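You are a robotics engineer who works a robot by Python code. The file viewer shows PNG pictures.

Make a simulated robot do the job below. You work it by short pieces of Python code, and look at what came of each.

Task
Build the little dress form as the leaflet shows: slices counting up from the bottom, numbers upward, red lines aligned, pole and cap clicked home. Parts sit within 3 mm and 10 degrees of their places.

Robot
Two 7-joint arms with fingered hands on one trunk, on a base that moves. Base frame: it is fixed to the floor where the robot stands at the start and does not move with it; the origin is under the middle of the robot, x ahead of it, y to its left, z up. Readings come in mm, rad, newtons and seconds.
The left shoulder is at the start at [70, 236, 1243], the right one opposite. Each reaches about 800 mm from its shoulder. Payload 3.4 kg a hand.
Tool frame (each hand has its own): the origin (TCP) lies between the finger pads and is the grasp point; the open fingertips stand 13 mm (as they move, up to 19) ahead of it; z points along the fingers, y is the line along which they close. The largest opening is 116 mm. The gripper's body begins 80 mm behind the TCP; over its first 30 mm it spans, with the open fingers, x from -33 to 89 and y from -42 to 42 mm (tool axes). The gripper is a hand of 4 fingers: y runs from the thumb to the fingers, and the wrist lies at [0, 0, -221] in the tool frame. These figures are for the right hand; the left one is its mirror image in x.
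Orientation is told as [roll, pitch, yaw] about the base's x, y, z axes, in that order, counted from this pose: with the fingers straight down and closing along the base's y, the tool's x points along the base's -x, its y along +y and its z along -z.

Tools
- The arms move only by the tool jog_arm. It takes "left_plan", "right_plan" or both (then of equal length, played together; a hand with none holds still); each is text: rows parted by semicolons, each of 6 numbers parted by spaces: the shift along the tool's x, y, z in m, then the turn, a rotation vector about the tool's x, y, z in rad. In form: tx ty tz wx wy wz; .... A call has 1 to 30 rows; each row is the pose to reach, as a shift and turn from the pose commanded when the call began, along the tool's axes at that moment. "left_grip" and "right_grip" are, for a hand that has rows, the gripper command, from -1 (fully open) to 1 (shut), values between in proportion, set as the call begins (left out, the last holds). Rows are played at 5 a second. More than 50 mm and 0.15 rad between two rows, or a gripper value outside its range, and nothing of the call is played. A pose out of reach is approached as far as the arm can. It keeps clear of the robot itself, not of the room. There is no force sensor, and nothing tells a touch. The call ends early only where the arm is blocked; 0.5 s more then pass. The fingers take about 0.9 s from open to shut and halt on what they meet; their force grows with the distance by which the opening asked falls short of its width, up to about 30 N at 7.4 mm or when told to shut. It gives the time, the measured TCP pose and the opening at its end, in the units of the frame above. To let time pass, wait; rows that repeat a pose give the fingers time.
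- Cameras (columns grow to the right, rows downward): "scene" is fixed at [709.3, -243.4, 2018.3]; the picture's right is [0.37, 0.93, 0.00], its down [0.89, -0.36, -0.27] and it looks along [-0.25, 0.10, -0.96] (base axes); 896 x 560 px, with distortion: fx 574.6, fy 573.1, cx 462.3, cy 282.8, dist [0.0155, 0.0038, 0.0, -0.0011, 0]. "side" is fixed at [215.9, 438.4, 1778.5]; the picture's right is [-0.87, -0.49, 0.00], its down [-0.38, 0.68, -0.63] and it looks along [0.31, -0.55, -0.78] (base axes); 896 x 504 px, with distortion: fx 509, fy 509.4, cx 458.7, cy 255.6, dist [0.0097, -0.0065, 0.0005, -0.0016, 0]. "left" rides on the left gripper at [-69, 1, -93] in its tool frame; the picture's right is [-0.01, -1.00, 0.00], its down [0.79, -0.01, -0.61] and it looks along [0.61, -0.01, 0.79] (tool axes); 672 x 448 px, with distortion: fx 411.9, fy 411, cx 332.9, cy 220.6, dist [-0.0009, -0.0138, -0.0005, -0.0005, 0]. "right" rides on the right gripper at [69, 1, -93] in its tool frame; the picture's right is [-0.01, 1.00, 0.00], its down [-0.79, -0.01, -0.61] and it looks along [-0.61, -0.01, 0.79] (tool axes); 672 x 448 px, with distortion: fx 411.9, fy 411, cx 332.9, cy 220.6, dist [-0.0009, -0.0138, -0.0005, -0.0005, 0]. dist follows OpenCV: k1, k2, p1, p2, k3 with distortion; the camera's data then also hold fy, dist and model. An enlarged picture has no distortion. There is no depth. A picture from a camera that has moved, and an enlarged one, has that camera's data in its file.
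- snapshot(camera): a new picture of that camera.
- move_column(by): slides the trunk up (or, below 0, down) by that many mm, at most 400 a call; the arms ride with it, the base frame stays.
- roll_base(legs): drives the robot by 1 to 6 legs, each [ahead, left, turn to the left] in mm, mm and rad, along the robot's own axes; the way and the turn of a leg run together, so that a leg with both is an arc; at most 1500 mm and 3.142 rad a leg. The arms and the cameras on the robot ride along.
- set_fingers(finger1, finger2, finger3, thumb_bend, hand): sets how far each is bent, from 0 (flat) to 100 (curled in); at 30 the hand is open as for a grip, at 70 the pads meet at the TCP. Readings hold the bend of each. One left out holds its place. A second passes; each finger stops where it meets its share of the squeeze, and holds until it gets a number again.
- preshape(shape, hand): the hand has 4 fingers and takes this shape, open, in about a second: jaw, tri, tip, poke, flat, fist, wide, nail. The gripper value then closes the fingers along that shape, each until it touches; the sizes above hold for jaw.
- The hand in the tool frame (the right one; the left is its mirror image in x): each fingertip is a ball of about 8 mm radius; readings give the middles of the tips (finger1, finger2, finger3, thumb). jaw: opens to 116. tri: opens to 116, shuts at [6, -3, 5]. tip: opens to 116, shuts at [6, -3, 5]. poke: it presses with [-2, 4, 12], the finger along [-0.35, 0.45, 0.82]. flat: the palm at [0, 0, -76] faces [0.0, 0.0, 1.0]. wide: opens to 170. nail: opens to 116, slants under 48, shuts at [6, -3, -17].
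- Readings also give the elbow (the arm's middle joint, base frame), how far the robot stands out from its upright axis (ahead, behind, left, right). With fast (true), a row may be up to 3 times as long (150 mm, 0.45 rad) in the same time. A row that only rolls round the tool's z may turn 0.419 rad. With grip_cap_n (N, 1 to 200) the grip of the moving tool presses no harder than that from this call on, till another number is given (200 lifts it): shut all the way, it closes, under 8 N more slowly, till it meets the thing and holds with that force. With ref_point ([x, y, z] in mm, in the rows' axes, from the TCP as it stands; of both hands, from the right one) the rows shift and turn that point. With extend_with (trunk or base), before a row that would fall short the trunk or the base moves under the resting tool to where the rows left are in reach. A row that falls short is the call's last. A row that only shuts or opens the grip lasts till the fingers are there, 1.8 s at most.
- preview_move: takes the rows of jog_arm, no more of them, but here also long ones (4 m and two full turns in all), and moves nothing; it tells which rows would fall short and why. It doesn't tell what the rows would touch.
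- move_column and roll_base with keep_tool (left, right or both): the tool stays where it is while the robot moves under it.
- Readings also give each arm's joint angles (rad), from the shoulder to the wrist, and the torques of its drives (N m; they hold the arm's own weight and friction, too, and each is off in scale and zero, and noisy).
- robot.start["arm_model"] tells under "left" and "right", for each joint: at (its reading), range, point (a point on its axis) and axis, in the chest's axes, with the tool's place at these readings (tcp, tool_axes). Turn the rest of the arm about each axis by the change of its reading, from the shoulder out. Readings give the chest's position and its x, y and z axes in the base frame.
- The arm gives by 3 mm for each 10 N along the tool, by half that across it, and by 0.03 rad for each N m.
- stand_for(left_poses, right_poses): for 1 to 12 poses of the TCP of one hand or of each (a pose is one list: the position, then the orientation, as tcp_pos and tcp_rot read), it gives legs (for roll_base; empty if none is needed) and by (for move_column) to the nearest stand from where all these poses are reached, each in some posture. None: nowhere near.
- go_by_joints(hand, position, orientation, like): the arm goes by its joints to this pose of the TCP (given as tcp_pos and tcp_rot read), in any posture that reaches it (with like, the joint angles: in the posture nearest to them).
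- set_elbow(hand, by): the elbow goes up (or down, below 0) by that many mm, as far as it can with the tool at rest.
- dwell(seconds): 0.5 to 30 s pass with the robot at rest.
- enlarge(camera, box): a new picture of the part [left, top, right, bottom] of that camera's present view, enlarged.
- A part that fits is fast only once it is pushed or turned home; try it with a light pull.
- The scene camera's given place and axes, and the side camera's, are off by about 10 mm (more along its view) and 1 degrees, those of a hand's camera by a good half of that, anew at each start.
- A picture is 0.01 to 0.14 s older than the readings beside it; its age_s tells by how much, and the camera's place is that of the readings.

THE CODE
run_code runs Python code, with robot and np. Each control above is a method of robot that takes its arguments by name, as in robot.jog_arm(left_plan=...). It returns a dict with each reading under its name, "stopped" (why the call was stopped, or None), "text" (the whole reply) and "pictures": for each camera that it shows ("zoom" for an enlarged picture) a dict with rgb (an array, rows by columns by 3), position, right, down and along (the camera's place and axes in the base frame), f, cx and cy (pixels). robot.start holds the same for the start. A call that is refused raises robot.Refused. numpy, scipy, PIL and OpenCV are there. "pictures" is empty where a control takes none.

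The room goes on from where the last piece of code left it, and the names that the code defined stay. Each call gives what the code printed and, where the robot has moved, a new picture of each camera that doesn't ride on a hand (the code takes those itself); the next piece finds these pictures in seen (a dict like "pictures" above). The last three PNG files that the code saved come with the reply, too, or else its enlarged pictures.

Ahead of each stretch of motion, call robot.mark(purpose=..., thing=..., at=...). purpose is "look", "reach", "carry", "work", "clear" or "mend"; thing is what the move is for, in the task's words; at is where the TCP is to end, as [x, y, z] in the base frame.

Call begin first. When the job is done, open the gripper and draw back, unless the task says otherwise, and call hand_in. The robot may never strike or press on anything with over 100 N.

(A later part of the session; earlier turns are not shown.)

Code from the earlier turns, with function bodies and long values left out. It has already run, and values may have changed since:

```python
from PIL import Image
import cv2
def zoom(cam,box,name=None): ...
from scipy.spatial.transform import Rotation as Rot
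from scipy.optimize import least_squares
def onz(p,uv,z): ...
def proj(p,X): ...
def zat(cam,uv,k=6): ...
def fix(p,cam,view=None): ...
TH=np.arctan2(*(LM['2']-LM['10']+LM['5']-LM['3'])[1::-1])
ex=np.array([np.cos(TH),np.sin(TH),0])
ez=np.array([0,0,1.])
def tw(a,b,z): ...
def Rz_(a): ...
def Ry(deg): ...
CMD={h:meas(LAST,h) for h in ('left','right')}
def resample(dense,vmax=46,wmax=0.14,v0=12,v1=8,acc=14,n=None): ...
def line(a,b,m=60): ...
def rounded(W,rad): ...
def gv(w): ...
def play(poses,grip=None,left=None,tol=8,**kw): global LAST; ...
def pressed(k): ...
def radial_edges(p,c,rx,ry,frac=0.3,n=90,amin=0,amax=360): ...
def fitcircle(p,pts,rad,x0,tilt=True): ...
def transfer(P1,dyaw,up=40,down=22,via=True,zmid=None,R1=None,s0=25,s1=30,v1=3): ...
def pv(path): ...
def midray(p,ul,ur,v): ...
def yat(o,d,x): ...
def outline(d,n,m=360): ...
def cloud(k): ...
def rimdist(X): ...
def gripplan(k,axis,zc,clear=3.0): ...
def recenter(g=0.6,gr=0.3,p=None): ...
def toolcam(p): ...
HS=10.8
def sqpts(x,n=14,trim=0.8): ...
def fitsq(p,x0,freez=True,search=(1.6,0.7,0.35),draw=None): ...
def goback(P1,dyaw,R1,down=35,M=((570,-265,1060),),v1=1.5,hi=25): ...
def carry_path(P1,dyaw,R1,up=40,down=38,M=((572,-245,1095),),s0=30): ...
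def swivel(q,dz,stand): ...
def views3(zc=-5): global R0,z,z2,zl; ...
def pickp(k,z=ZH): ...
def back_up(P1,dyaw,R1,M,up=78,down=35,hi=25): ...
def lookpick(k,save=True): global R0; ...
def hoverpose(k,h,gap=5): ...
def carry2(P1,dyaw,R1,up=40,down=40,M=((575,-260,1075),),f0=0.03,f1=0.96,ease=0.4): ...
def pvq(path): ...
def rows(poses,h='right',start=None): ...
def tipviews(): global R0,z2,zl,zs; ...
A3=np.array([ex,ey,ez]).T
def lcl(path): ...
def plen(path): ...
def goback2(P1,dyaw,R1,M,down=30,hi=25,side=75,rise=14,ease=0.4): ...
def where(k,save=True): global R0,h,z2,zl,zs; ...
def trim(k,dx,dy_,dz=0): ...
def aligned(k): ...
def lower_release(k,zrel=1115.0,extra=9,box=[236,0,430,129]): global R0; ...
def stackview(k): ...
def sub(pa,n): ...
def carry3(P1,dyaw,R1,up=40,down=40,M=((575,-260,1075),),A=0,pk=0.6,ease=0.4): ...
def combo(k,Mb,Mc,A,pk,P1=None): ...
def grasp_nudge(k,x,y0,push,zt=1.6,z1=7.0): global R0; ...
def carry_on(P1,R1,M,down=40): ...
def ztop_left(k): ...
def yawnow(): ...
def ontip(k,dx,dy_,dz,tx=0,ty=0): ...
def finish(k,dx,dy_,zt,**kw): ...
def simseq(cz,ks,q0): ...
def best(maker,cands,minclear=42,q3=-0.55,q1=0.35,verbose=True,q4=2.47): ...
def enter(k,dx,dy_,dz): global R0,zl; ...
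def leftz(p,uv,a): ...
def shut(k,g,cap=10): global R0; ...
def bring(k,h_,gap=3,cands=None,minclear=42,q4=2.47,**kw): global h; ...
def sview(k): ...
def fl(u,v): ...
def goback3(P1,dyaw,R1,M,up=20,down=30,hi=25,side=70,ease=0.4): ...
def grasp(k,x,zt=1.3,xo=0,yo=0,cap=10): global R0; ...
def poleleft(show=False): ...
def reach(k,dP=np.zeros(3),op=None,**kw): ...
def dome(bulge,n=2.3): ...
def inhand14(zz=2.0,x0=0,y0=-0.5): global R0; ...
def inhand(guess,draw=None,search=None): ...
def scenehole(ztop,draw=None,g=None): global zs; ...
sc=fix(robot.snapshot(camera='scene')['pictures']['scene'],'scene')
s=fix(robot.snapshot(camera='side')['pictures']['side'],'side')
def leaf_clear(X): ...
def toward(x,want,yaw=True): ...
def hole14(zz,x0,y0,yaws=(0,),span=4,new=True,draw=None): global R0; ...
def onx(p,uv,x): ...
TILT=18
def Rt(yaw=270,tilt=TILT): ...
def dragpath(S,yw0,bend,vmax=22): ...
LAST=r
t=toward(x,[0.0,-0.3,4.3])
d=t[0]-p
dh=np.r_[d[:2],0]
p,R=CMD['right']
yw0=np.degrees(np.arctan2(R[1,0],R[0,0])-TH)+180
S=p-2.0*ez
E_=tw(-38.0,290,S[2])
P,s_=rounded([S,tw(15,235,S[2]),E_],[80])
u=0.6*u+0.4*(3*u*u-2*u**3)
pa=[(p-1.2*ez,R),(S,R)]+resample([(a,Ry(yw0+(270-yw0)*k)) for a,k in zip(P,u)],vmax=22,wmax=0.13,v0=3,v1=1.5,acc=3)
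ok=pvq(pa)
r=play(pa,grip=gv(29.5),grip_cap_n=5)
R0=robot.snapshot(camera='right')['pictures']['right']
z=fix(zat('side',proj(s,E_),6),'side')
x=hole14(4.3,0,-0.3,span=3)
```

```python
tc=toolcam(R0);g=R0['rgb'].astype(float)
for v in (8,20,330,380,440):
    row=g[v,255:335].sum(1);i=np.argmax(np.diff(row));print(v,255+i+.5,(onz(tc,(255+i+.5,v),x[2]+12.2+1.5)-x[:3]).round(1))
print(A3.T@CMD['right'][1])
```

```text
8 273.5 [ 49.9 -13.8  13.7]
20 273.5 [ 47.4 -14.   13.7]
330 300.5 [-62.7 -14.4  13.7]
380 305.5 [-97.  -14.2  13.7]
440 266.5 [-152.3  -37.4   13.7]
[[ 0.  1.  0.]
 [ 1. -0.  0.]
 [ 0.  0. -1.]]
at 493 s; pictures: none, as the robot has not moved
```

```python
p,R=CMD['right'];S=p+R@x[:3];Rn=R@Rz_(x[3])
RT=Rot.from_rotvec([np.radians(-TILT),0,0]).as_matrix()
Rg=Rn@RT;print((A3.T@Rg).round(2))
if (A3.T@Rg)[0,2]<0: RT=RT.T;Rg=Rn@RT
print((A3.T@Rg).round(2))
t=(S-Rg@np.array([0,4.3,-1.5]),Rg)
def levelcam(p_):
    q=toolcam(p_)
    for k in ('position','right','down','along'): q[k]=RT@q[k]
    return q
def holeT(g,span=2,draw=None,new=True):
    """hole top in the hand's frame turned level (g: guess in that frame)"""
    global R0
    if new: R0=robot.snapshot(camera='right')['pictures']['right']
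    z=levelcam(zat('right',np.round(proj(levelcam(R0),np.array(g[:3]))).astype(int),4.0));b=None
    for gx in g[0]+np.arange(-span,span+.1,1.0):
        for gy in g[1]+np.arange(-span,span+.1,1.0):
            try: x,n,e=fitsq(z,np.array([gx,gy,g[2],0]),search=(1.2,0.7,0.35))
            except Exception: continue
            if b is None or (n,-e)>b[0]: b=((n,-e),x)
    x,n,e=fitsq(z,b[1],search=(0.7,0.35),draw=draw);print('level frame',x[:3],'tool',RT.T@x[:3],'yaw',round(np.degrees(x[3]),2),n,round(e,3));return x
L_=line((p+0.8*ez,R),t,41)
pa=[(p+0.3*ez,R),(p+0.8*ez,R),L_[3],L_[12],L_[23],L_[33],L_[39],t]
ok=pvq(pa);print(ok[:2]);assert ok[0]
robot.mark(purpose='reach',thing='slice 14',at=[float(v) for v in t[0]])
r=play(pa,grip=gv(50),grip_cap_n=8);print(r['right_fingertips'],r['right_bend'],r['right_opening'])
xl=holeT(RT@np.array([0,4.3,-1.5]),span=3);Image.fromarray(R0['rgb']).save('a.png')
z=fix(zat('side',proj(s,E_),6),'side');Image.fromarray(z['rgb']).save('b.png')
```

```text
[[-0.01  0.95  0.31]
 [ 1.    0.01  0.  ]
 [ 0.    0.31 -0.95]]
[[-0.01  0.95  0.31]
 [ 1.    0.01  0.  ]
 [ 0.    0.31 -0.95]]
(True, 120)
right t 495.8 stop None pos [406.9 -20.4 888.8] err [0.13 0.86 1.17] rerr [ 0.12  0.06 -0.08] open 49.7 q [ 1.07  0.84 -1.89  2.17 -2.46  1.49 -0.61] chest z 1323.1
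[[19.4, 33.1, 4.4], [-19.3, 32.7, 5.6], [-19.1, -33.9, 4.9], [18.7, -32.5, 4.7]] [53.0, 53.0, 52.0, 53.0] 49.7
level frame [ 1.48  3.73 -4.03] tool [ 1.48  4.8  -2.68] yaw -0.44 56 0.01
at 496 s; pictures: scene, side, a.png, b.png
```

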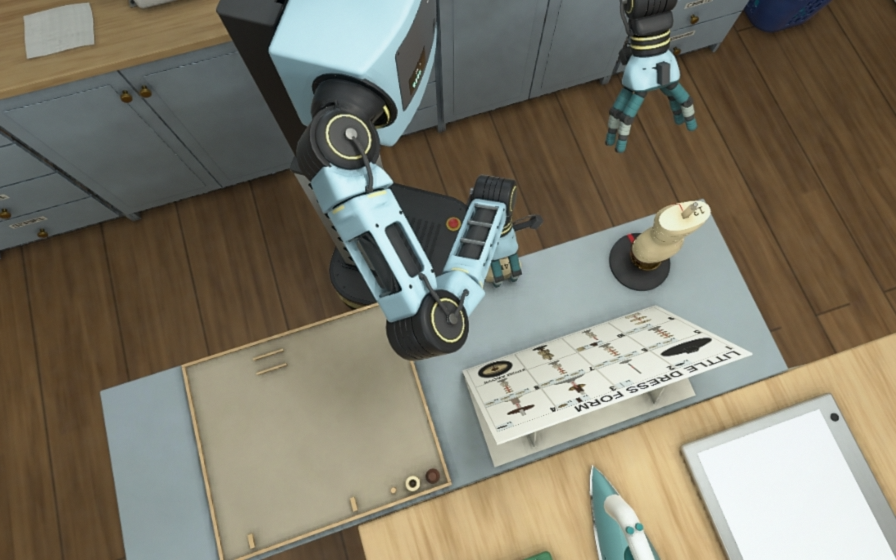

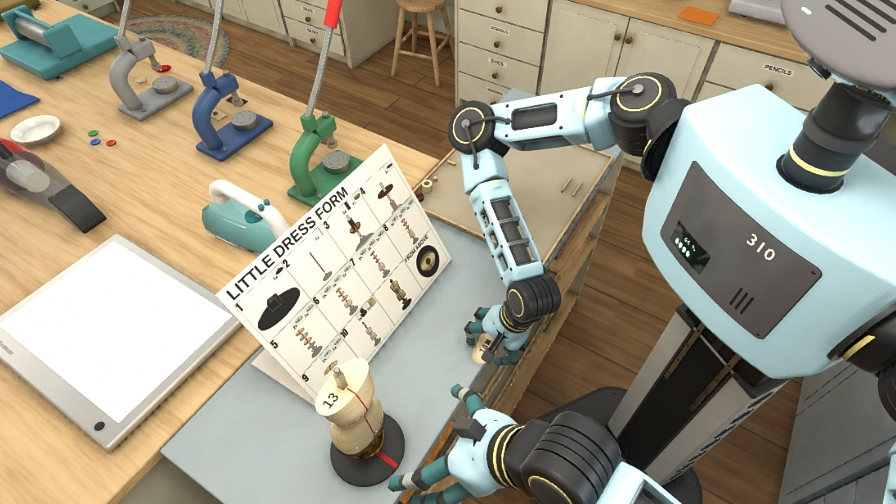

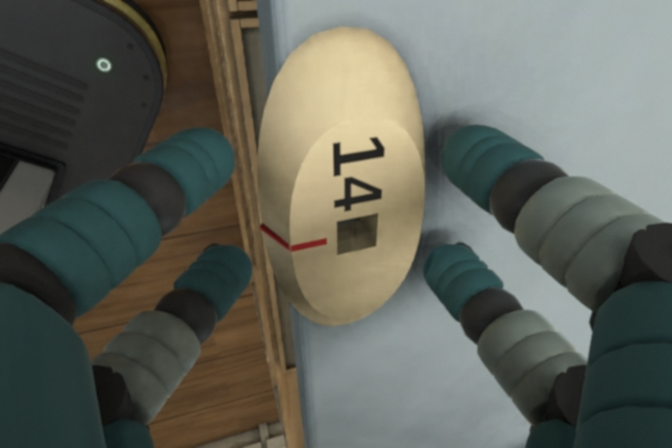

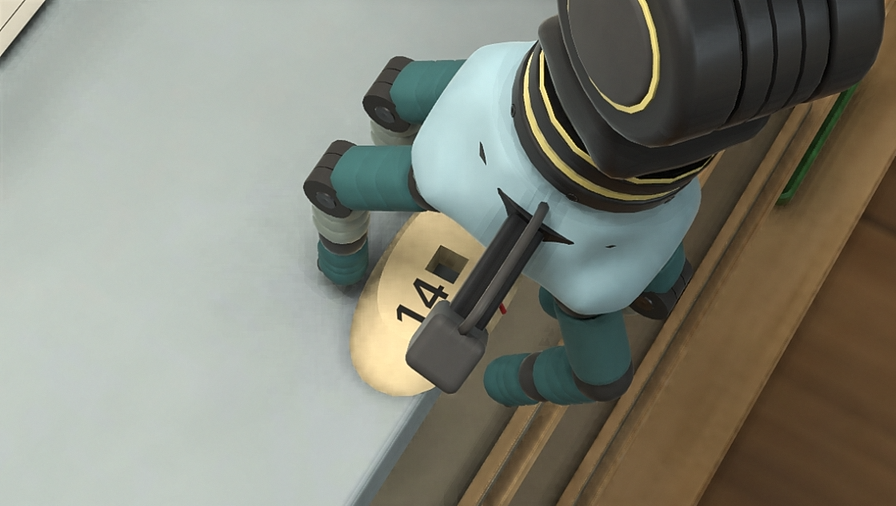

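```python
p,R=CMD['right'];t=(p+R@(RT.T@xl[:3]-np.array([0,4.3,-1.9])),R)
robot.mark(purpose='reach',thing='slice 14',at=[float(v) for v in t[0]])
r=play([t]);xl=holeT(RT@np.array([0,4.3,-1.9]),span=2)
r=play([t],grip=1,grip_cap_n=8);print(r['right_fingertips'],r['right_bend'],r['right_opening'])
xl=holeT(xl,span=3);Image.fromarray(R0['rgb']).save('a.png')
z=fix(zat('side',proj(s,E_),6),'side');Image.fromarray(z['rgb']).save('b.png')
```

```text
right t 496.4 stop None pos [406.7 -17.9 889.8] err [-0.36  1.89  1.27] rerr [ 0.12  0.06 -0.08] open 49.7 q [ 1.07  0.83 -1.89  2.16 -2.46  1.49 -0.61] chest z 1323.1
level frame [-0.22  3.82 -2.87] tool [-0.22  4.52 -1.54] yaw -0.41 56 0.011
right t 497.6 stop None pos [404.6 -18.1 888.3] err [-2.46  1.69 -0.23] rerr [ 0.06  0.06 -0.08] open 26.9 q [ 1.07  0.83 -1.89  2.16 -2.46  1.49 -0.61] chest z 1323.1
[[19.0, 13.7, 2.0], [-19.3, 14.2, 2.3], [-20.0, -17.9, 2.9], [19.2, -18.5, 2.6]] [67.0, 67.0, 64.0, 61.0] 26.9
level frame [  9.62  -3.46 -12.69] tool [  9.62   0.63 -13.13] yaw 21.34 14 0.007
at 498 s; pictures: scene, side, a.png, b.png
```

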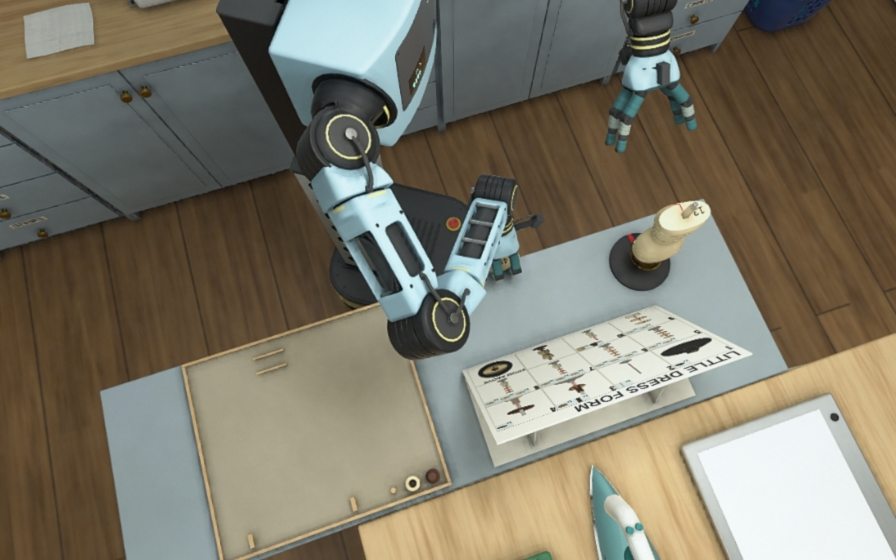

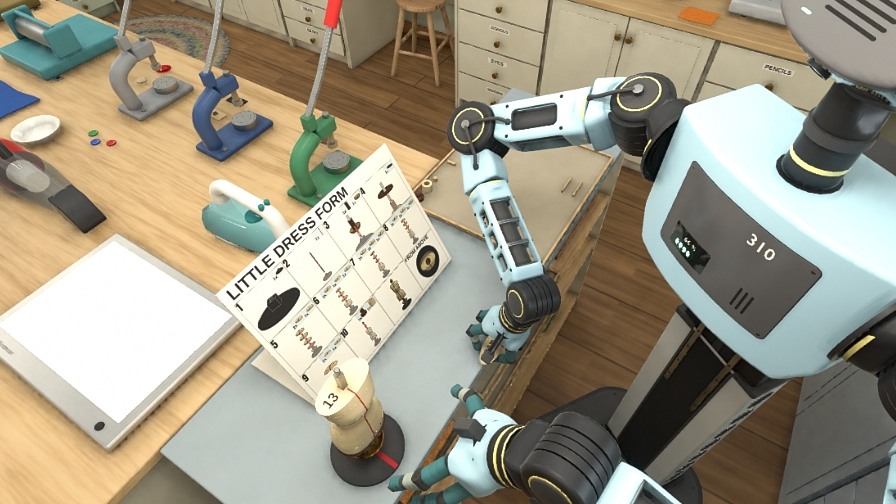

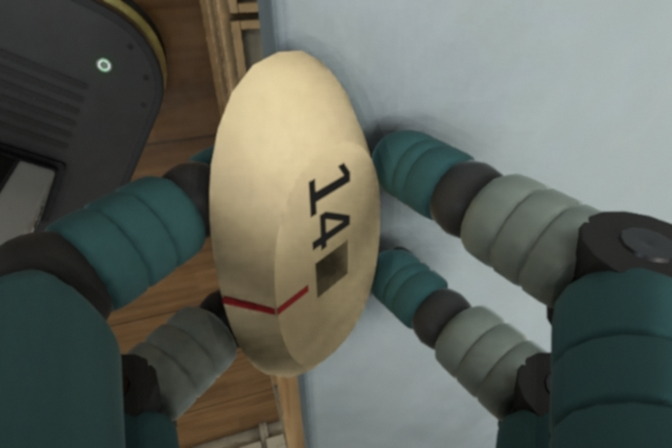

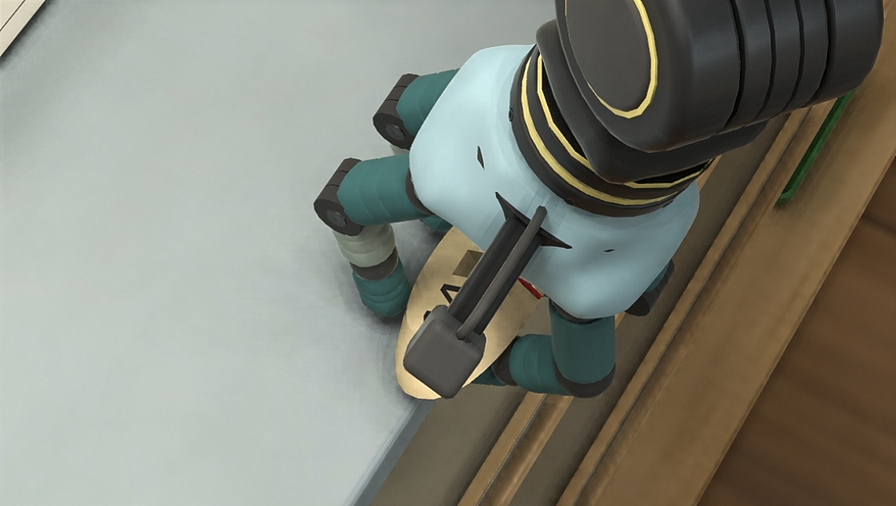

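```python
zz=toolcam(zoom('right',[200,130,440,390]));Image.fromarray(zz['rgb']).save('a.png');print(zz['rgb'].shape)
zh=toolcam(zoom('right',[270,225,382,300]));Image.fromarray(zh['rgb']).save('b.png')
z=fix(zat('scene',proj(sc,E_),6),'scene');Image.fromarray(z['rgb']).save('c.png')
tc=toolcam(R0)
for nm,uv,xx in (('th dip',(195,197),19.2),('f1 dip',(466,197),19),('f1 tip',(405,163),19),('f2 dip',(440,318),-19.3),('f2 tip',(397,277),-19.3),('f3 dip',(226,320),-20)):
    print(nm,onx(tc,uv,xx).round(1))
```

```text
(448, 672, 3)
th dip [ 19.2 -29.6 -12.2]
f1 dip [ 19.   26.4 -12.4]
f1 tip [19.  15.7  2.1]
f2 dip [-19.3  26.6 -12. ]
f2 tip [-19.3  17.1   3.2]
f3 dip [-20.  -29.8 -12.1]
at 498 s; pictures: a.png, b.png, c.png
```

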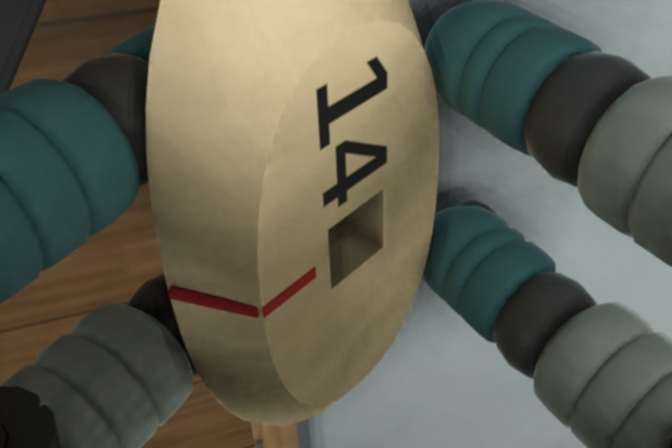

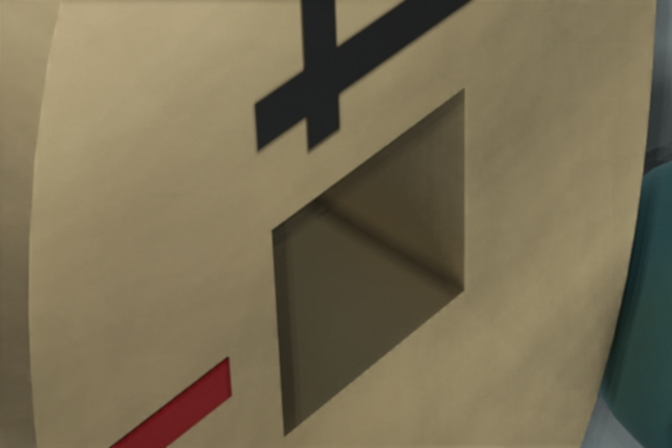

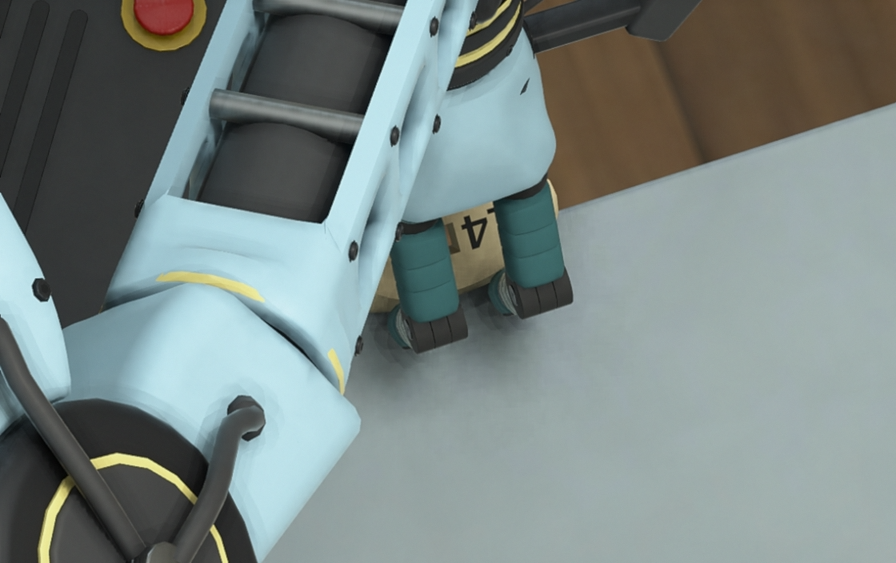

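```python
hh_=HS/2;print(HS)
obs=[(zh,(272,230),(hh_,-hh_,0),1),(zh,(465,88),(hh_,hh_,0),1),(zh,(464,291),(-hh_,hh_,0),1),(zh,(285,437),(-hh_,-hh_,0),1),(zz,(261,312),(0,-16.9,0),1),(zz,(170,293),(0,-22.2,11.8),0.5)]
def res6(y): 
    Rm=Rot.from_rotvec(y[3:]).as_matrix();return np.concatenate([w*(proj(c,y[:3]+Rm@np.array(X))-uv) for c,uv,X,w in obs])
sol=least_squares(res6,[0,0,-8,0.8,0,0]);y6=sol.x;Rm=Rot.from_rotvec(y6[3:]).as_matrix();print(y6[:3],np.degrees(y6[3:]),np.abs(sol.fun).max())
def outline(top):
    a=np.linspace(0,2*np.pi,121);f,b,l=(16.9,18,31.2) if top else (21.8,22.9,45.9)
    return np.stack([l*np.cos(a),np.where(np.sin(a)<0,f,b)*np.sin(a),np.full_like(a,0 if top else 12.2)],1)
im=R0['rgb'].copy()
for top in (0,1): cv2.polylines(im,[np.round(proj(tc,y6[:3]+outline(top)@Rm.T)).astype(np.int32)],True,(0,255,0),1)
for v in (20,420,440):
    row=R0['rgb'].astype(float)[v,255:335].sum(1);print(v,255.5+np.argmax(np.diff(row)))
def section(y6,tips,name='b.png',edge=None):
    Rm=Rot.from_rotvec(y6[3:]).as_matrix();img=np.full((560,700,3),255,np.uint8);k=7
    def px(P): P=np.atleast_2d(P)@RT.T;return np.round(np.stack([350+k*P[:,1],280+k*P[:,2]],1)).astype(np.int32)
    for xs,col in ((0,(200,160,90)),(19,(200,0,0))):
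        q=[(xs,-16.9*np.sqrt(1-(xs/31.2)**2),0),(xs,18*np.sqrt(1-(xs/31.2)**2),0),(xs,22.9*np.sqrt(1-(xs/45.9)**2),12.2),(xs,-21.8*np.sqrt(1-(xs/45.9)**2),12.2)]
        cv2.polylines(img,[px(y6[:3]+np.array(q)@Rm.T)],True,col,2);print(xs,((y6[:3]+np.array(q)@Rm.T)@RT.T)[:,1:].round(1).tolist())
    for tp in tips: cv2.circle(img,tuple(int(v) for v in px(np.array(tp))[0]),int(7.5*k),(0,120,120),1)
    if edge is not None: cv2.polylines(img,[np.round(np.array([[700,280+k*edge[1]],[350+k*(edge[0]+3),280+k*edge[1]],[350+k*edge[0],280+k*(edge[1]+3)],[350+k*edge[0],560]])).astype(np.int32)],False,(0,0,255),2)
    Image.fromarray(img).save(name)
section(y6,LAST['right_fingertips']+[[19,-29.6,-12.2],[19,26.4,-12.4]],edge=(3.82-14.1,-2.87+12.2))
Image.fromarray(im).save('a.png')
```

```text
10.8
[  0.13  -1.32 -13.8 ] [48.55 -0.77 -0.2 ] 2.4388721438064636
20 272.5
420 278.5
440 265.5
0 [[-20.1, -21.3], [10.0, -3.6], [8.0, 9.4], [-30.5, -13.3]]
19 [[-17.2, -19.3], [6.7, -5.2], [6.1, 8.6], [-28.9, -12.1]]
at 498 s; pictures: b.png, a.png
```

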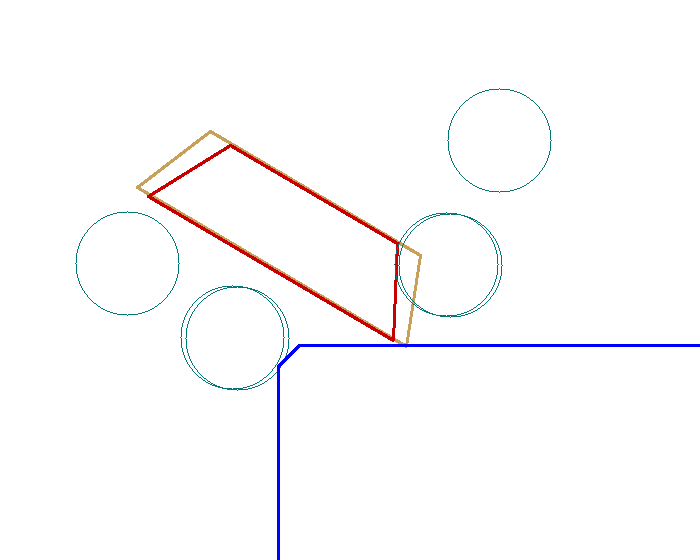

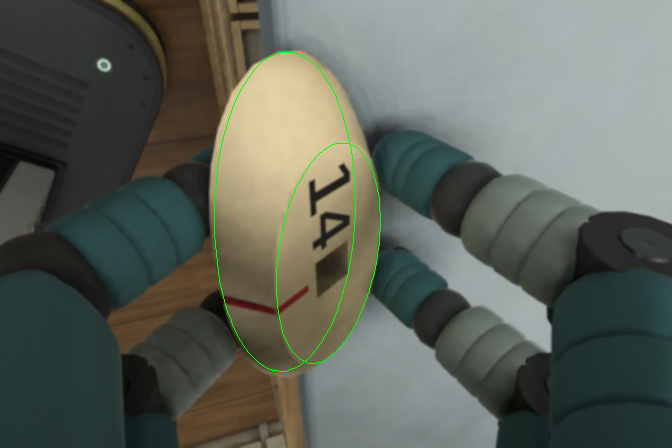

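```python
p,R=CMD['right'];t=(p+13*ez+18*ex,R)
robot.mark(purpose='mend',thing='slice 14',at=[float(v) for v in t[0]])
r=robot.set_fingers(finger1=65.5,finger2=65.5,finger3=62,thumb_bend=62,hand='right');LAST=r;print(r['right_fingertips'],r['right_bend'],r['right_opening'])
R0=robot.snapshot(camera='right')['pictures']['right'];Image.fromarray(R0['rgb']).save('a.png')
```

```text
[[19.0, 15.7, 5.8], [-18.8, 15.5, 5.0], [-19.0, -20.0, 4.0], [19.3, -19.6, 5.3]] [65.0, 65.0, 62.0, 62.0] 20.4
at 500 s; pictures: scene, side, a.png
```

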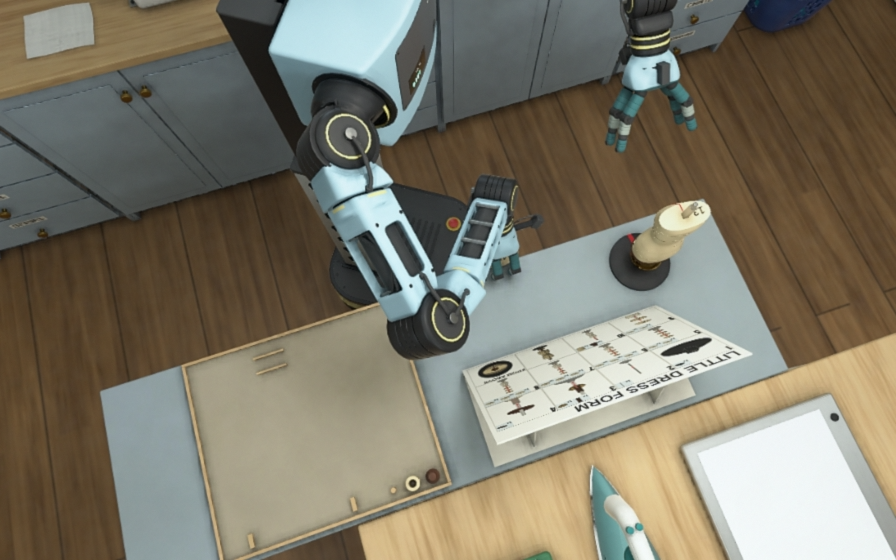

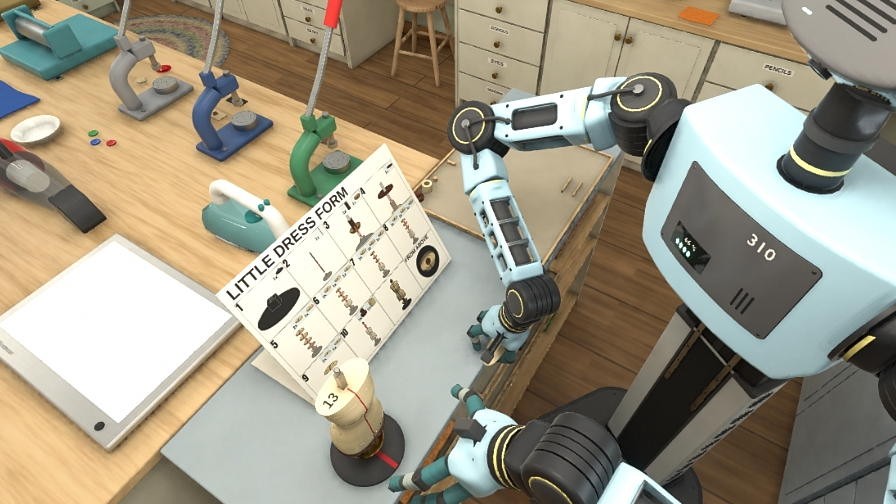

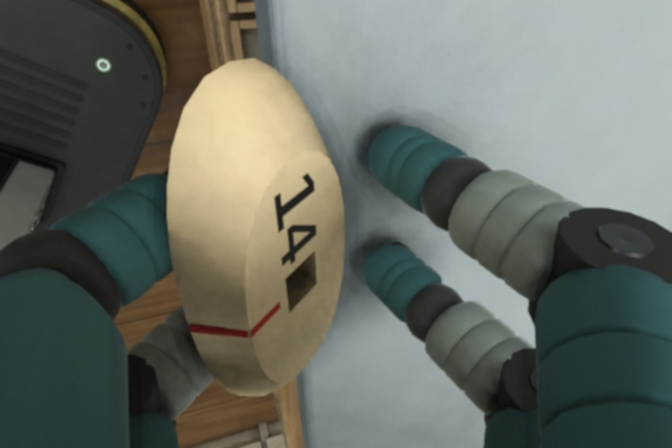

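```python
zz=toolcam(zoom('right',[100,170,440,397]));zh=toolcam(zoom('right',[235,243,347,318]))
Image.fromarray(zz['rgb']).save('a.png');Image.fromarray(zh['rgb']).save('b.png')
z=fix(zat('side',proj(s,E_),6),'side');Image.fromarray(z['rgb']).save('c.png')
print(r['right_tcp_pos'],r['right_joint torques'])
```

```text
[406.1, -19.1, 888.0] [6.68, 1.99, 3.45, 2.33, -0.34, 0.38, 0.03]
at 500 s; pictures: a.png, b.png, c.png
```

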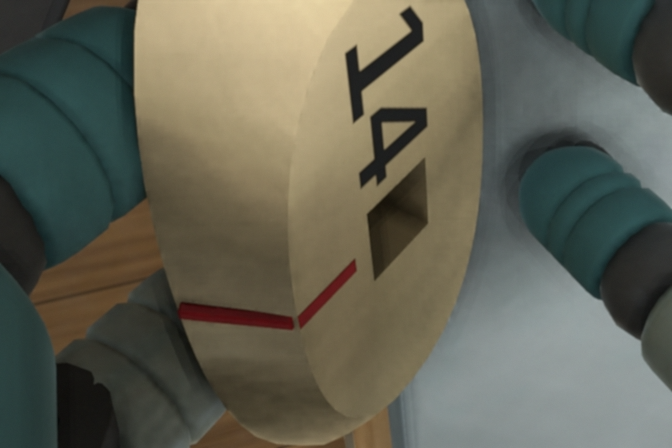

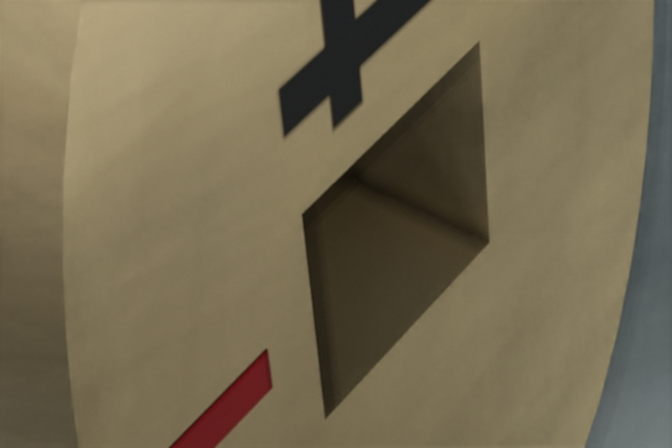

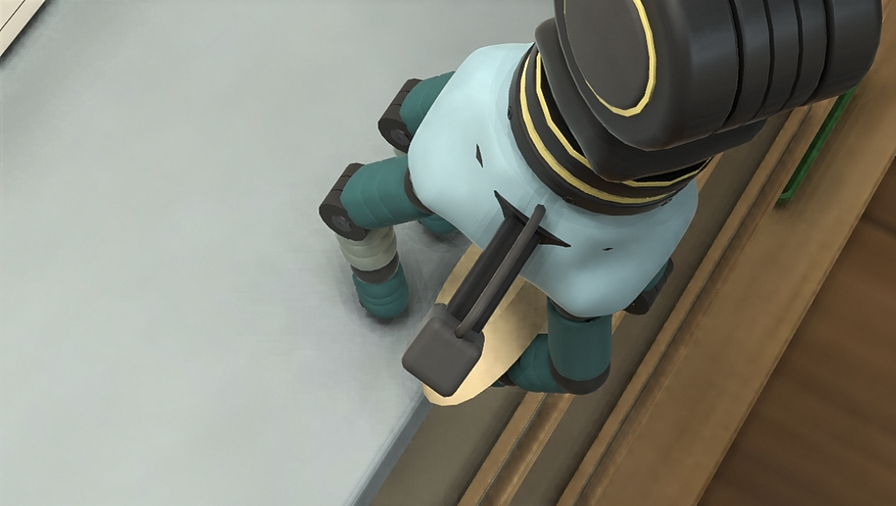

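```python
tc=toolcam(R0)
obs=[(zh,(303,214),(hh_,-hh_,0),1),(zh,(479,41),(hh_,hh_,0),1),(zh,(490,241),(-hh_,hh_,0),1),(zh,(327,418),(-hh_,-hh_,0),1),(zz,(297,324),(0,-16.9,0),1),(zz,(181,311),(0,-22.2,11.8),0.5)]
sol=least_squares(res6,y6);y6=sol.x;Rm=Rot.from_rotvec(y6[3:]).as_matrix();print(y6[:3],np.degrees(y6[3:]),np.abs(sol.fun).max())
im=R0['rgb'].copy()
for top in (0,1): cv2.polylines(im,[np.round(proj(tc,y6[:3]+outline(top)@Rm.T)).astype(np.int32)],True,(0,255,0),1)
for v in (20,420,440):
    row=R0['rgb'].astype(float)[v,255:335].sum(1);print(v,255.5+np.argmax(np.diff(row)))
for nm,uv,xx in (('th mid',(120,232),19.2),('th pip',(40,275),19.2),('f1 dip',(459,196),19),('f1 tip',(401,158),19),('f1 pip',(620,262),19),('f2 dip',(434,313),-19.3)):
    print(nm,onx(tc,uv,xx).round(1))
section(y6,LAST['right_fingertips']+[[19,-29,-10.5],[19,25,-10.5]],edge=(3.82-14.1,-2.87+12.2))
Image.fromarray(im).save('a.png')
```

```text
[  0.03  -8.05 -17.67] [57.64  0.46 -0.44] 3.112520223989577
20 269.5
420 278.5
440 265.5
th mid [ 19.2 -40.4 -23.9]
th pip [ 19.2 -48.9 -35.2]
f1 dip [ 19.  25. -12.]
f1 tip [19.  15.1  4.6]
f1 pip [ 19.   47.2 -32.2]
f2 dip [-19.3  25.4 -10.3]
0 [[-26.1, -25.1], [0.7, -2.8], [-3.3, 9.7], [-37.7, -18.8]]
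19 [[-23.5, -23.0], [-2.2, -5.4], [-5.0, 8.2], [-36.3, -17.8]]
at 500 s; pictures: b.png, a.png
```

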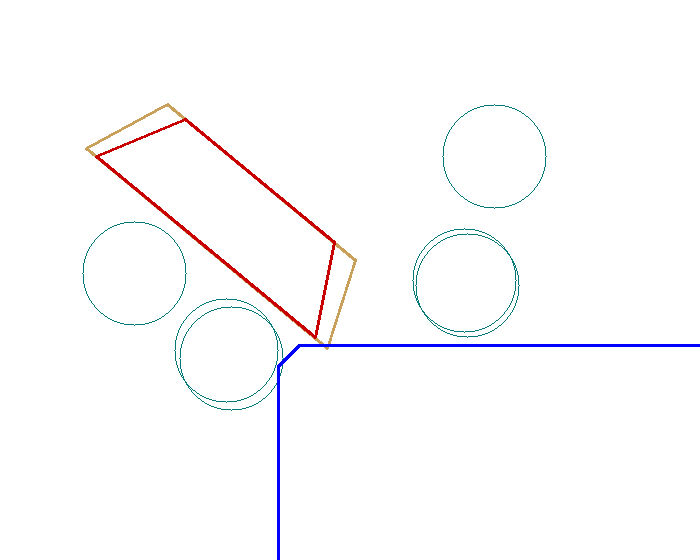

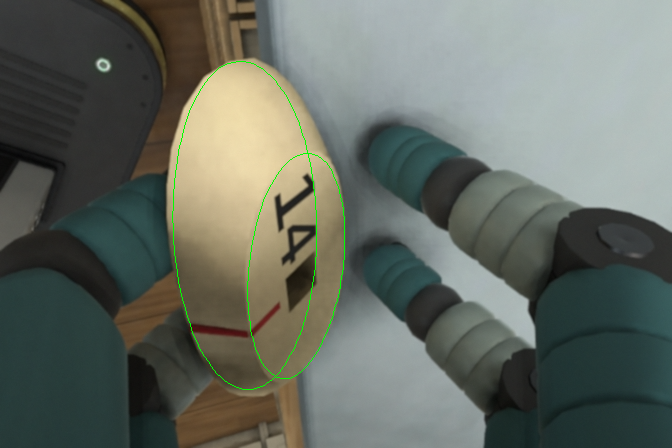

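```python
def tracker(y0,new=True,name='a.png',iters=(4,2,1)):
    """6-dof pose of slice 14 in the tool frame from the hole's rim and the top's and bottom's outlines"""
    global R0
    if new: R0=robot.snapshot(camera='right')['pictures']['right']
    tc=toolcam(R0);im=R0['rgb'].copy();Rm=Rot.from_rotvec(y0[3:]).as_matrix()
    for top in (0,1): cv2.polylines(im,[np.round(proj(tc,y0[:3]+outline(top)@Rm.T)).astype(np.int32)],True,(0,255,0),1)
    Image.fromarray(im).save(name)
p,R=CMD['right'];t=(p+6*ez+0.5*ex,R)
robot.mark(purpose='mend',thing='slice 14',at=[float(v) for v in t[0]])
r=play([(p+1.2*ez,R),(p+3*ez,R),(p+4.8*ez+0.2*ex,R),t]);print(r['right_fingertips'],r['right_bend'])
tracker(y6)
```

```text
right t 501.4 stop None pos [407.1 -18.5 894.7] err [-0.46  1.31  0.17] rerr [ 0.11  0.   -0.08] open 20.9 q [ 1.09  0.84 -1.88  2.18 -2.44  1.5  -0.61] chest z 1323.1
[[19.0, 15.7, 5.8], [-18.8, 15.5, 5.0], [-19.0, -20.0, 4.0], [19.8, -20.9, 4.7]] [65.0, 65.0, 62.0, 62.0]
at 502 s; pictures: scene, side, a.png
```

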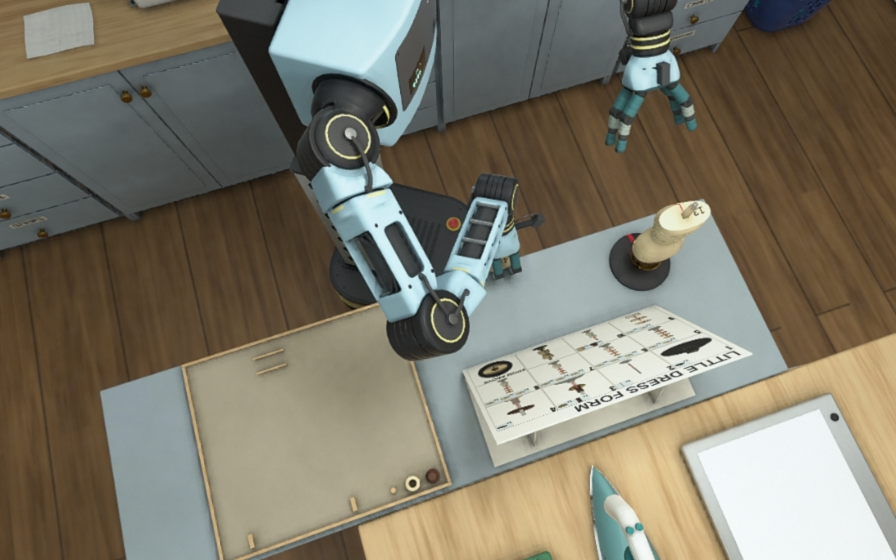

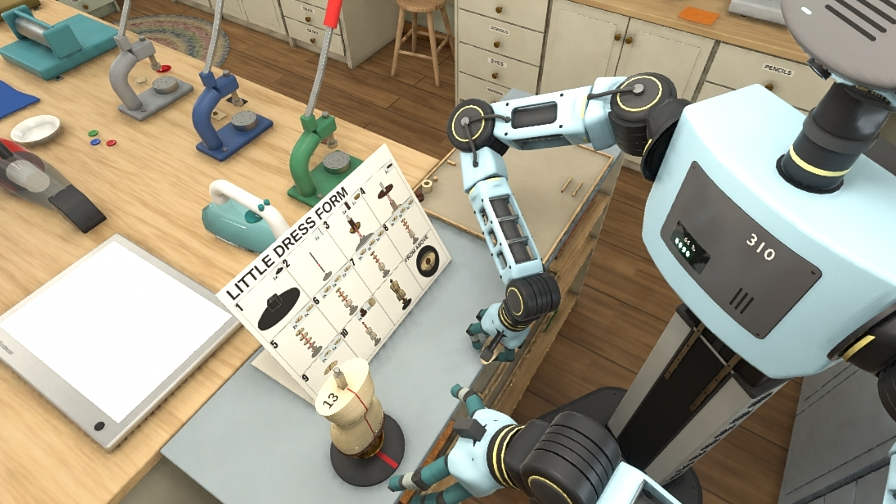

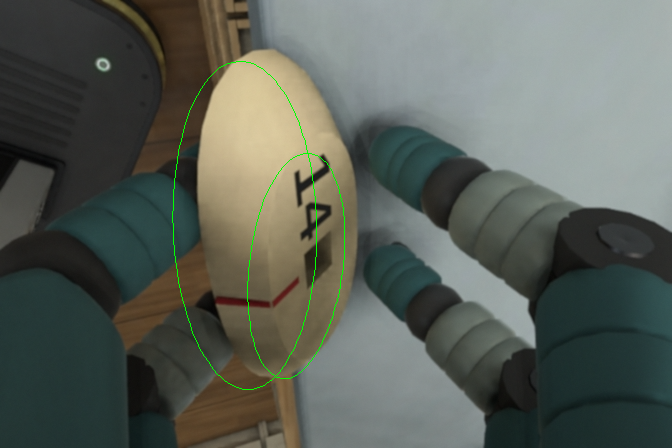

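```python
zh=toolcam(zoom('right',[200,225,350,325]));Image.fromarray(np.clip(zh['rgb']*1.4,0,255).astype(np.uint8)).save('a.png')
```

```text
at 502 s; pictures: a.png
```

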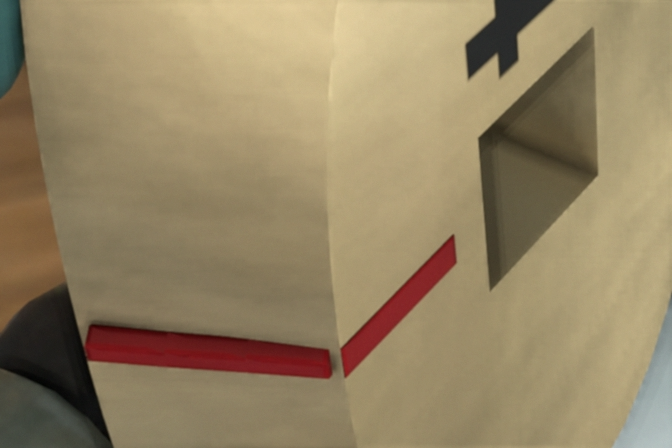

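```python
def pose6(z,c4,red_top,red_bot,y0):
    global obs
    obs=[(z,c4[0],(hh_,-hh_,0),1),(z,c4[1],(hh_,hh_,0),1),(z,c4[2],(-hh_,hh_,0),1),(z,c4[3],(-hh_,-hh_,0),1),(z,red_top,(0,-16.9,0),1),(z,red_bot,(0,-22.4,11.8),0.5)]
    sol=least_squares(res6,y0);print(sol.x[:3],np.degrees(sol.x[3:]),np.abs(sol.fun).max());return sol.x
y6=pose6(zh,[(479,137),(594,27),(598,175),(491,291)],(338,365),(88,343),y6)
tc=levelcam(R0)
E0=np.array([0,3.82-14.1,-2.87+12.2+6.3])
for v in (20,420):
    row=R0['rgb'].astype(float)[v,240:335].sum(1);print(v,240.5+np.argmax(np.diff(row)))
print(onz(tc,(297,420),E0[2]+3),onz(tc,(305,420),E0[2]+1),onz(tc,(262,20),E0[2]+1))
section(y6,LAST['right_fingertips']+[[19,-29,-10.5],[19,25,-10.5]],edge=(E0[1]-0.8,E0[2]))
```

```text
[ -0.62  -4.08 -10.05] [57.5  -0.81 -0.77] 3.8423459475982327
20 259.5
420 278.5
[-121.41  -14.43   18.63] [-119.72  -11.04   16.63] [ 48.09 -11.4   16.63]
0 [[-20.0, -19.0], [6.9, 3.2], [2.9, 15.7], [-31.6, -12.8]]
19 [[-17.6, -16.6], [3.7, 1.0], [1.1, 14.6], [-30.3, -11.3]]
at 502 s; pictures: b.png
```

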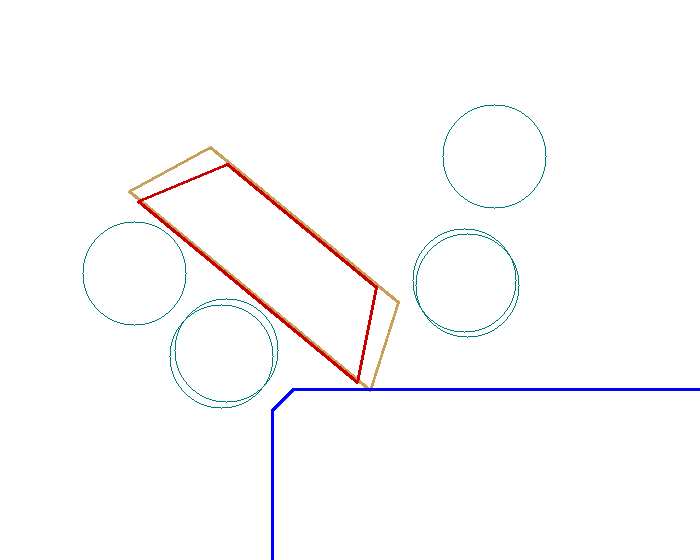

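```python
p,R=CMD['right'];t=(p+6.5*ez+17*ex,R)
robot.mark(purpose='mend',thing='slice 14',at=[float(v) for v in t[0]])
r=robot.set_fingers(finger1=72,finger2=72,hand='right');LAST=r;print(r['right_fingertips'],r['right_bend'],r['right_opening'])
tracker(y6,name='b.png')
```

```text
[[19.2, 5.4, 3.0], [-19.1, 5.1, 4.2], [-19.2, -21.1, 5.0], [18.1, -19.6, 6.2]] [72.0, 71.0, 61.0, 63.0] 9.9
at 503 s; pictures: scene, side, b.png
```

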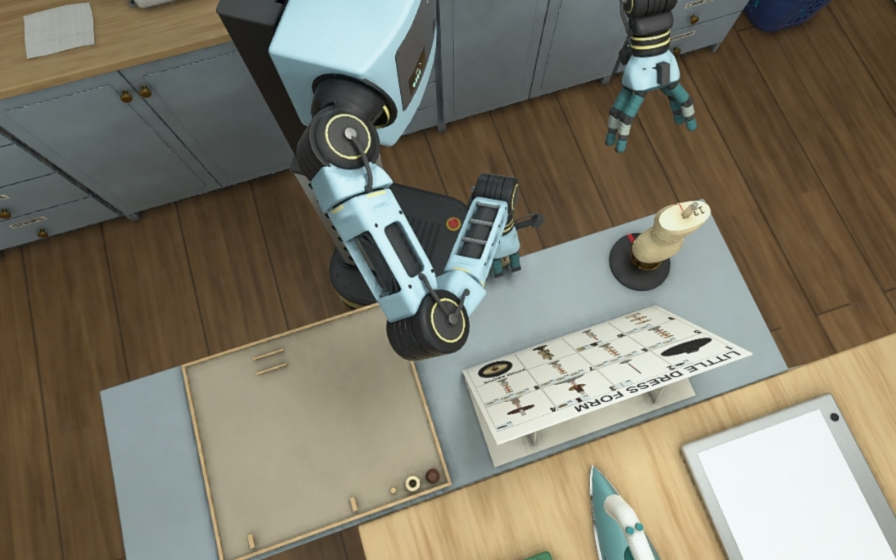

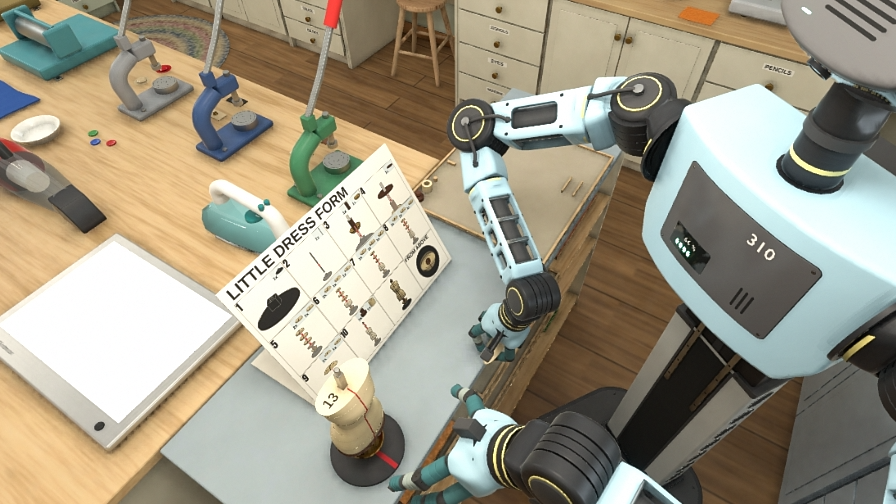

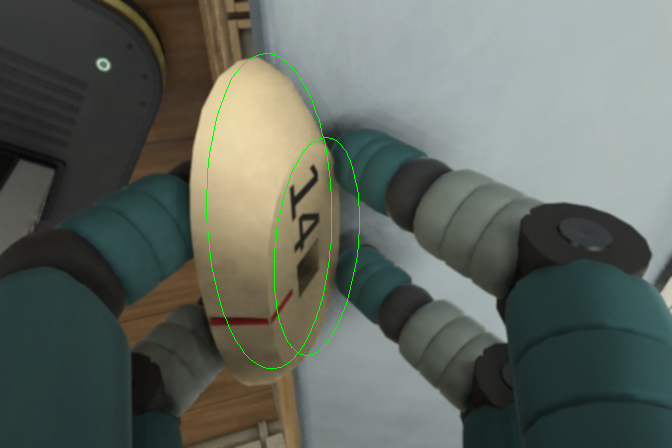

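```python
zh=toolcam(zoom('right',[195,235,345,335]));Image.fromarray(np.clip(zh['rgb']*1.5,0,255).astype(np.uint8)).save('a.png')
```

```text
at 503 s; pictures: a.png
```

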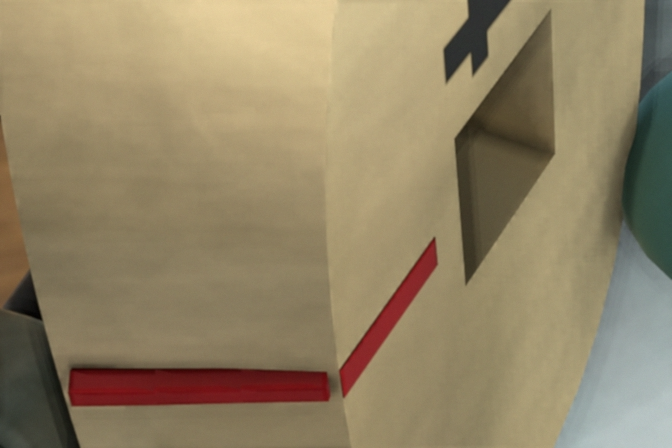

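```python
y6=pose6(zh,[(455,138),(551,9),(555,154),(467,286)],(336,388),(70,387),y6)
section(y6,LAST['right_fingertips']+[[19,-29,-10.5],[19,16,-11]],edge=(E0[1]-0.8,E0[2]))
```

```text
[ -1.02  -6.98 -12.22] [65.61  1.9  -0.92] 5.035515125354777
0 [[-21.8, -21.9], [1.7, 3.8], [-4.0, 15.7], [-34.1, -17.3]]
19 [[-19.6, -20.0], [-0.9, 0.4], [-5.5, 13.5], [-32.9, -16.5]]
at 503 s; pictures: b.png
```

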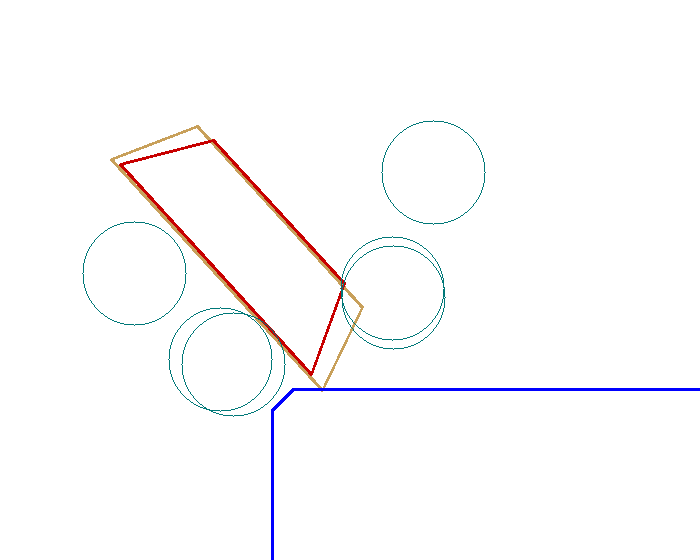

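```python
p,R=CMD['right'];t=(p+8.5*ez+24*ex,R)
robot.mark(purpose='mend',thing='slice 14',at=[float(v) for v in t[0]])
r=play([(p+a_*ex+z_*ez,R) for a_,z_ in ((0,1.5),(0.5,4),(1.5,6.5),(4,8.3),(8.5,8.7),(14,8.7),(19,8.6),(22.5,8.5),(24,8.5))]);print(r['right_fingertips'],r['right_bend'])
tracker(y6)
```

```text
right t 505.5 stop None pos [431.6 -21.1 902.7] err [ 0.07 -0.17 -0.33] rerr [ 0.11  0.   -0.08] open 8.9 q [ 1.12  0.92 -1.87  2.19 -2.42  1.47 -0.68] chest z 1323.1
[[19.3, 4.3, 1.9], [-18.9, 5.4, 3.2], [-18.6, -20.0, 5.5], [18.4, -19.3, 6.2]] [72.0, 72.0, 61.0, 63.0]
at 506 s; pictures: scene, side, a.png
```

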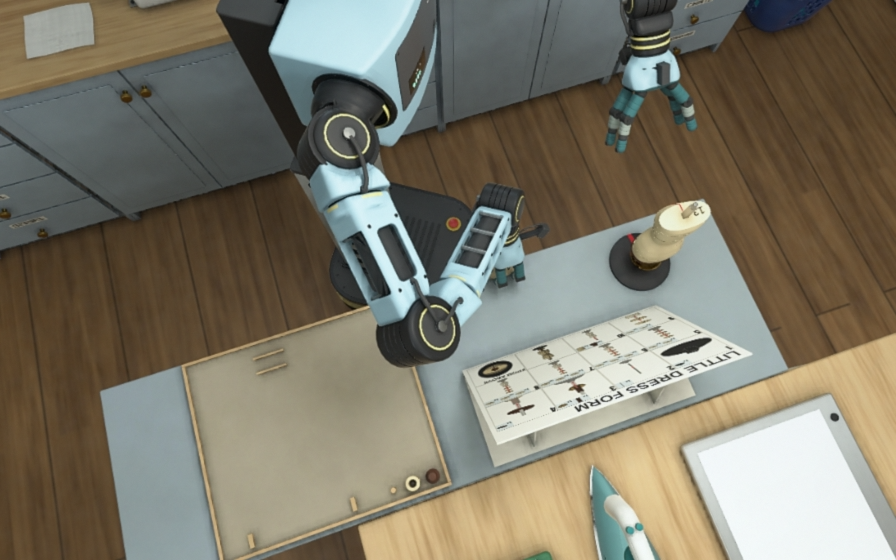

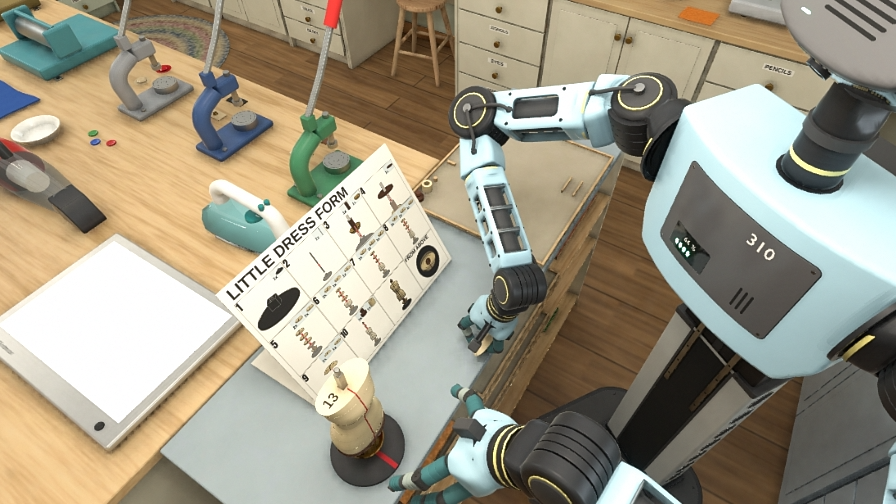

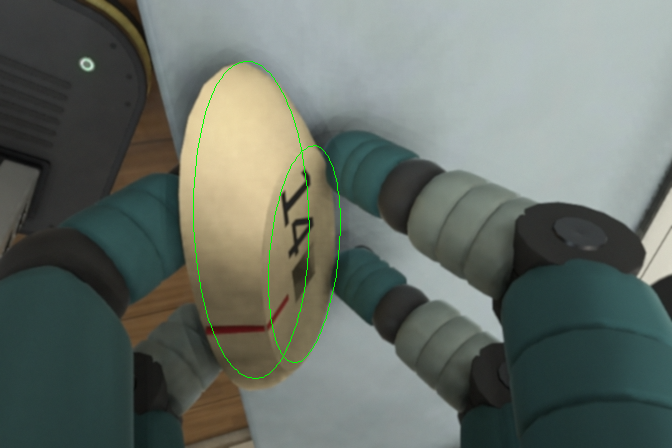

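```python
robot.mark(purpose='mend',thing='slice 14',at=[float(v) for v in CMD['right'][0]])
r=robot.set_fingers(finger1=54,finger2=54,hand='right');LAST=r;print(r['right_fingertips'],r['right_bend'],r['right_opening'])
tracker(y6,name='b.png')
zh=toolcam(zoom('right',[230,180,410,300]));Image.fromarray(np.clip(zh['rgb']*1.3,0,255).astype(np.uint8)).save('a.png')
```

```text
[[18.7, 13.3, 4.2], [-19.0, 13.5, 3.4], [-19.0, -20.0, 3.5], [19.4, -20.5, 4.8]] [66.0, 67.0, 62.0, 62.0] 18.4
at 507 s; pictures: scene, side, b.png, a.png
```

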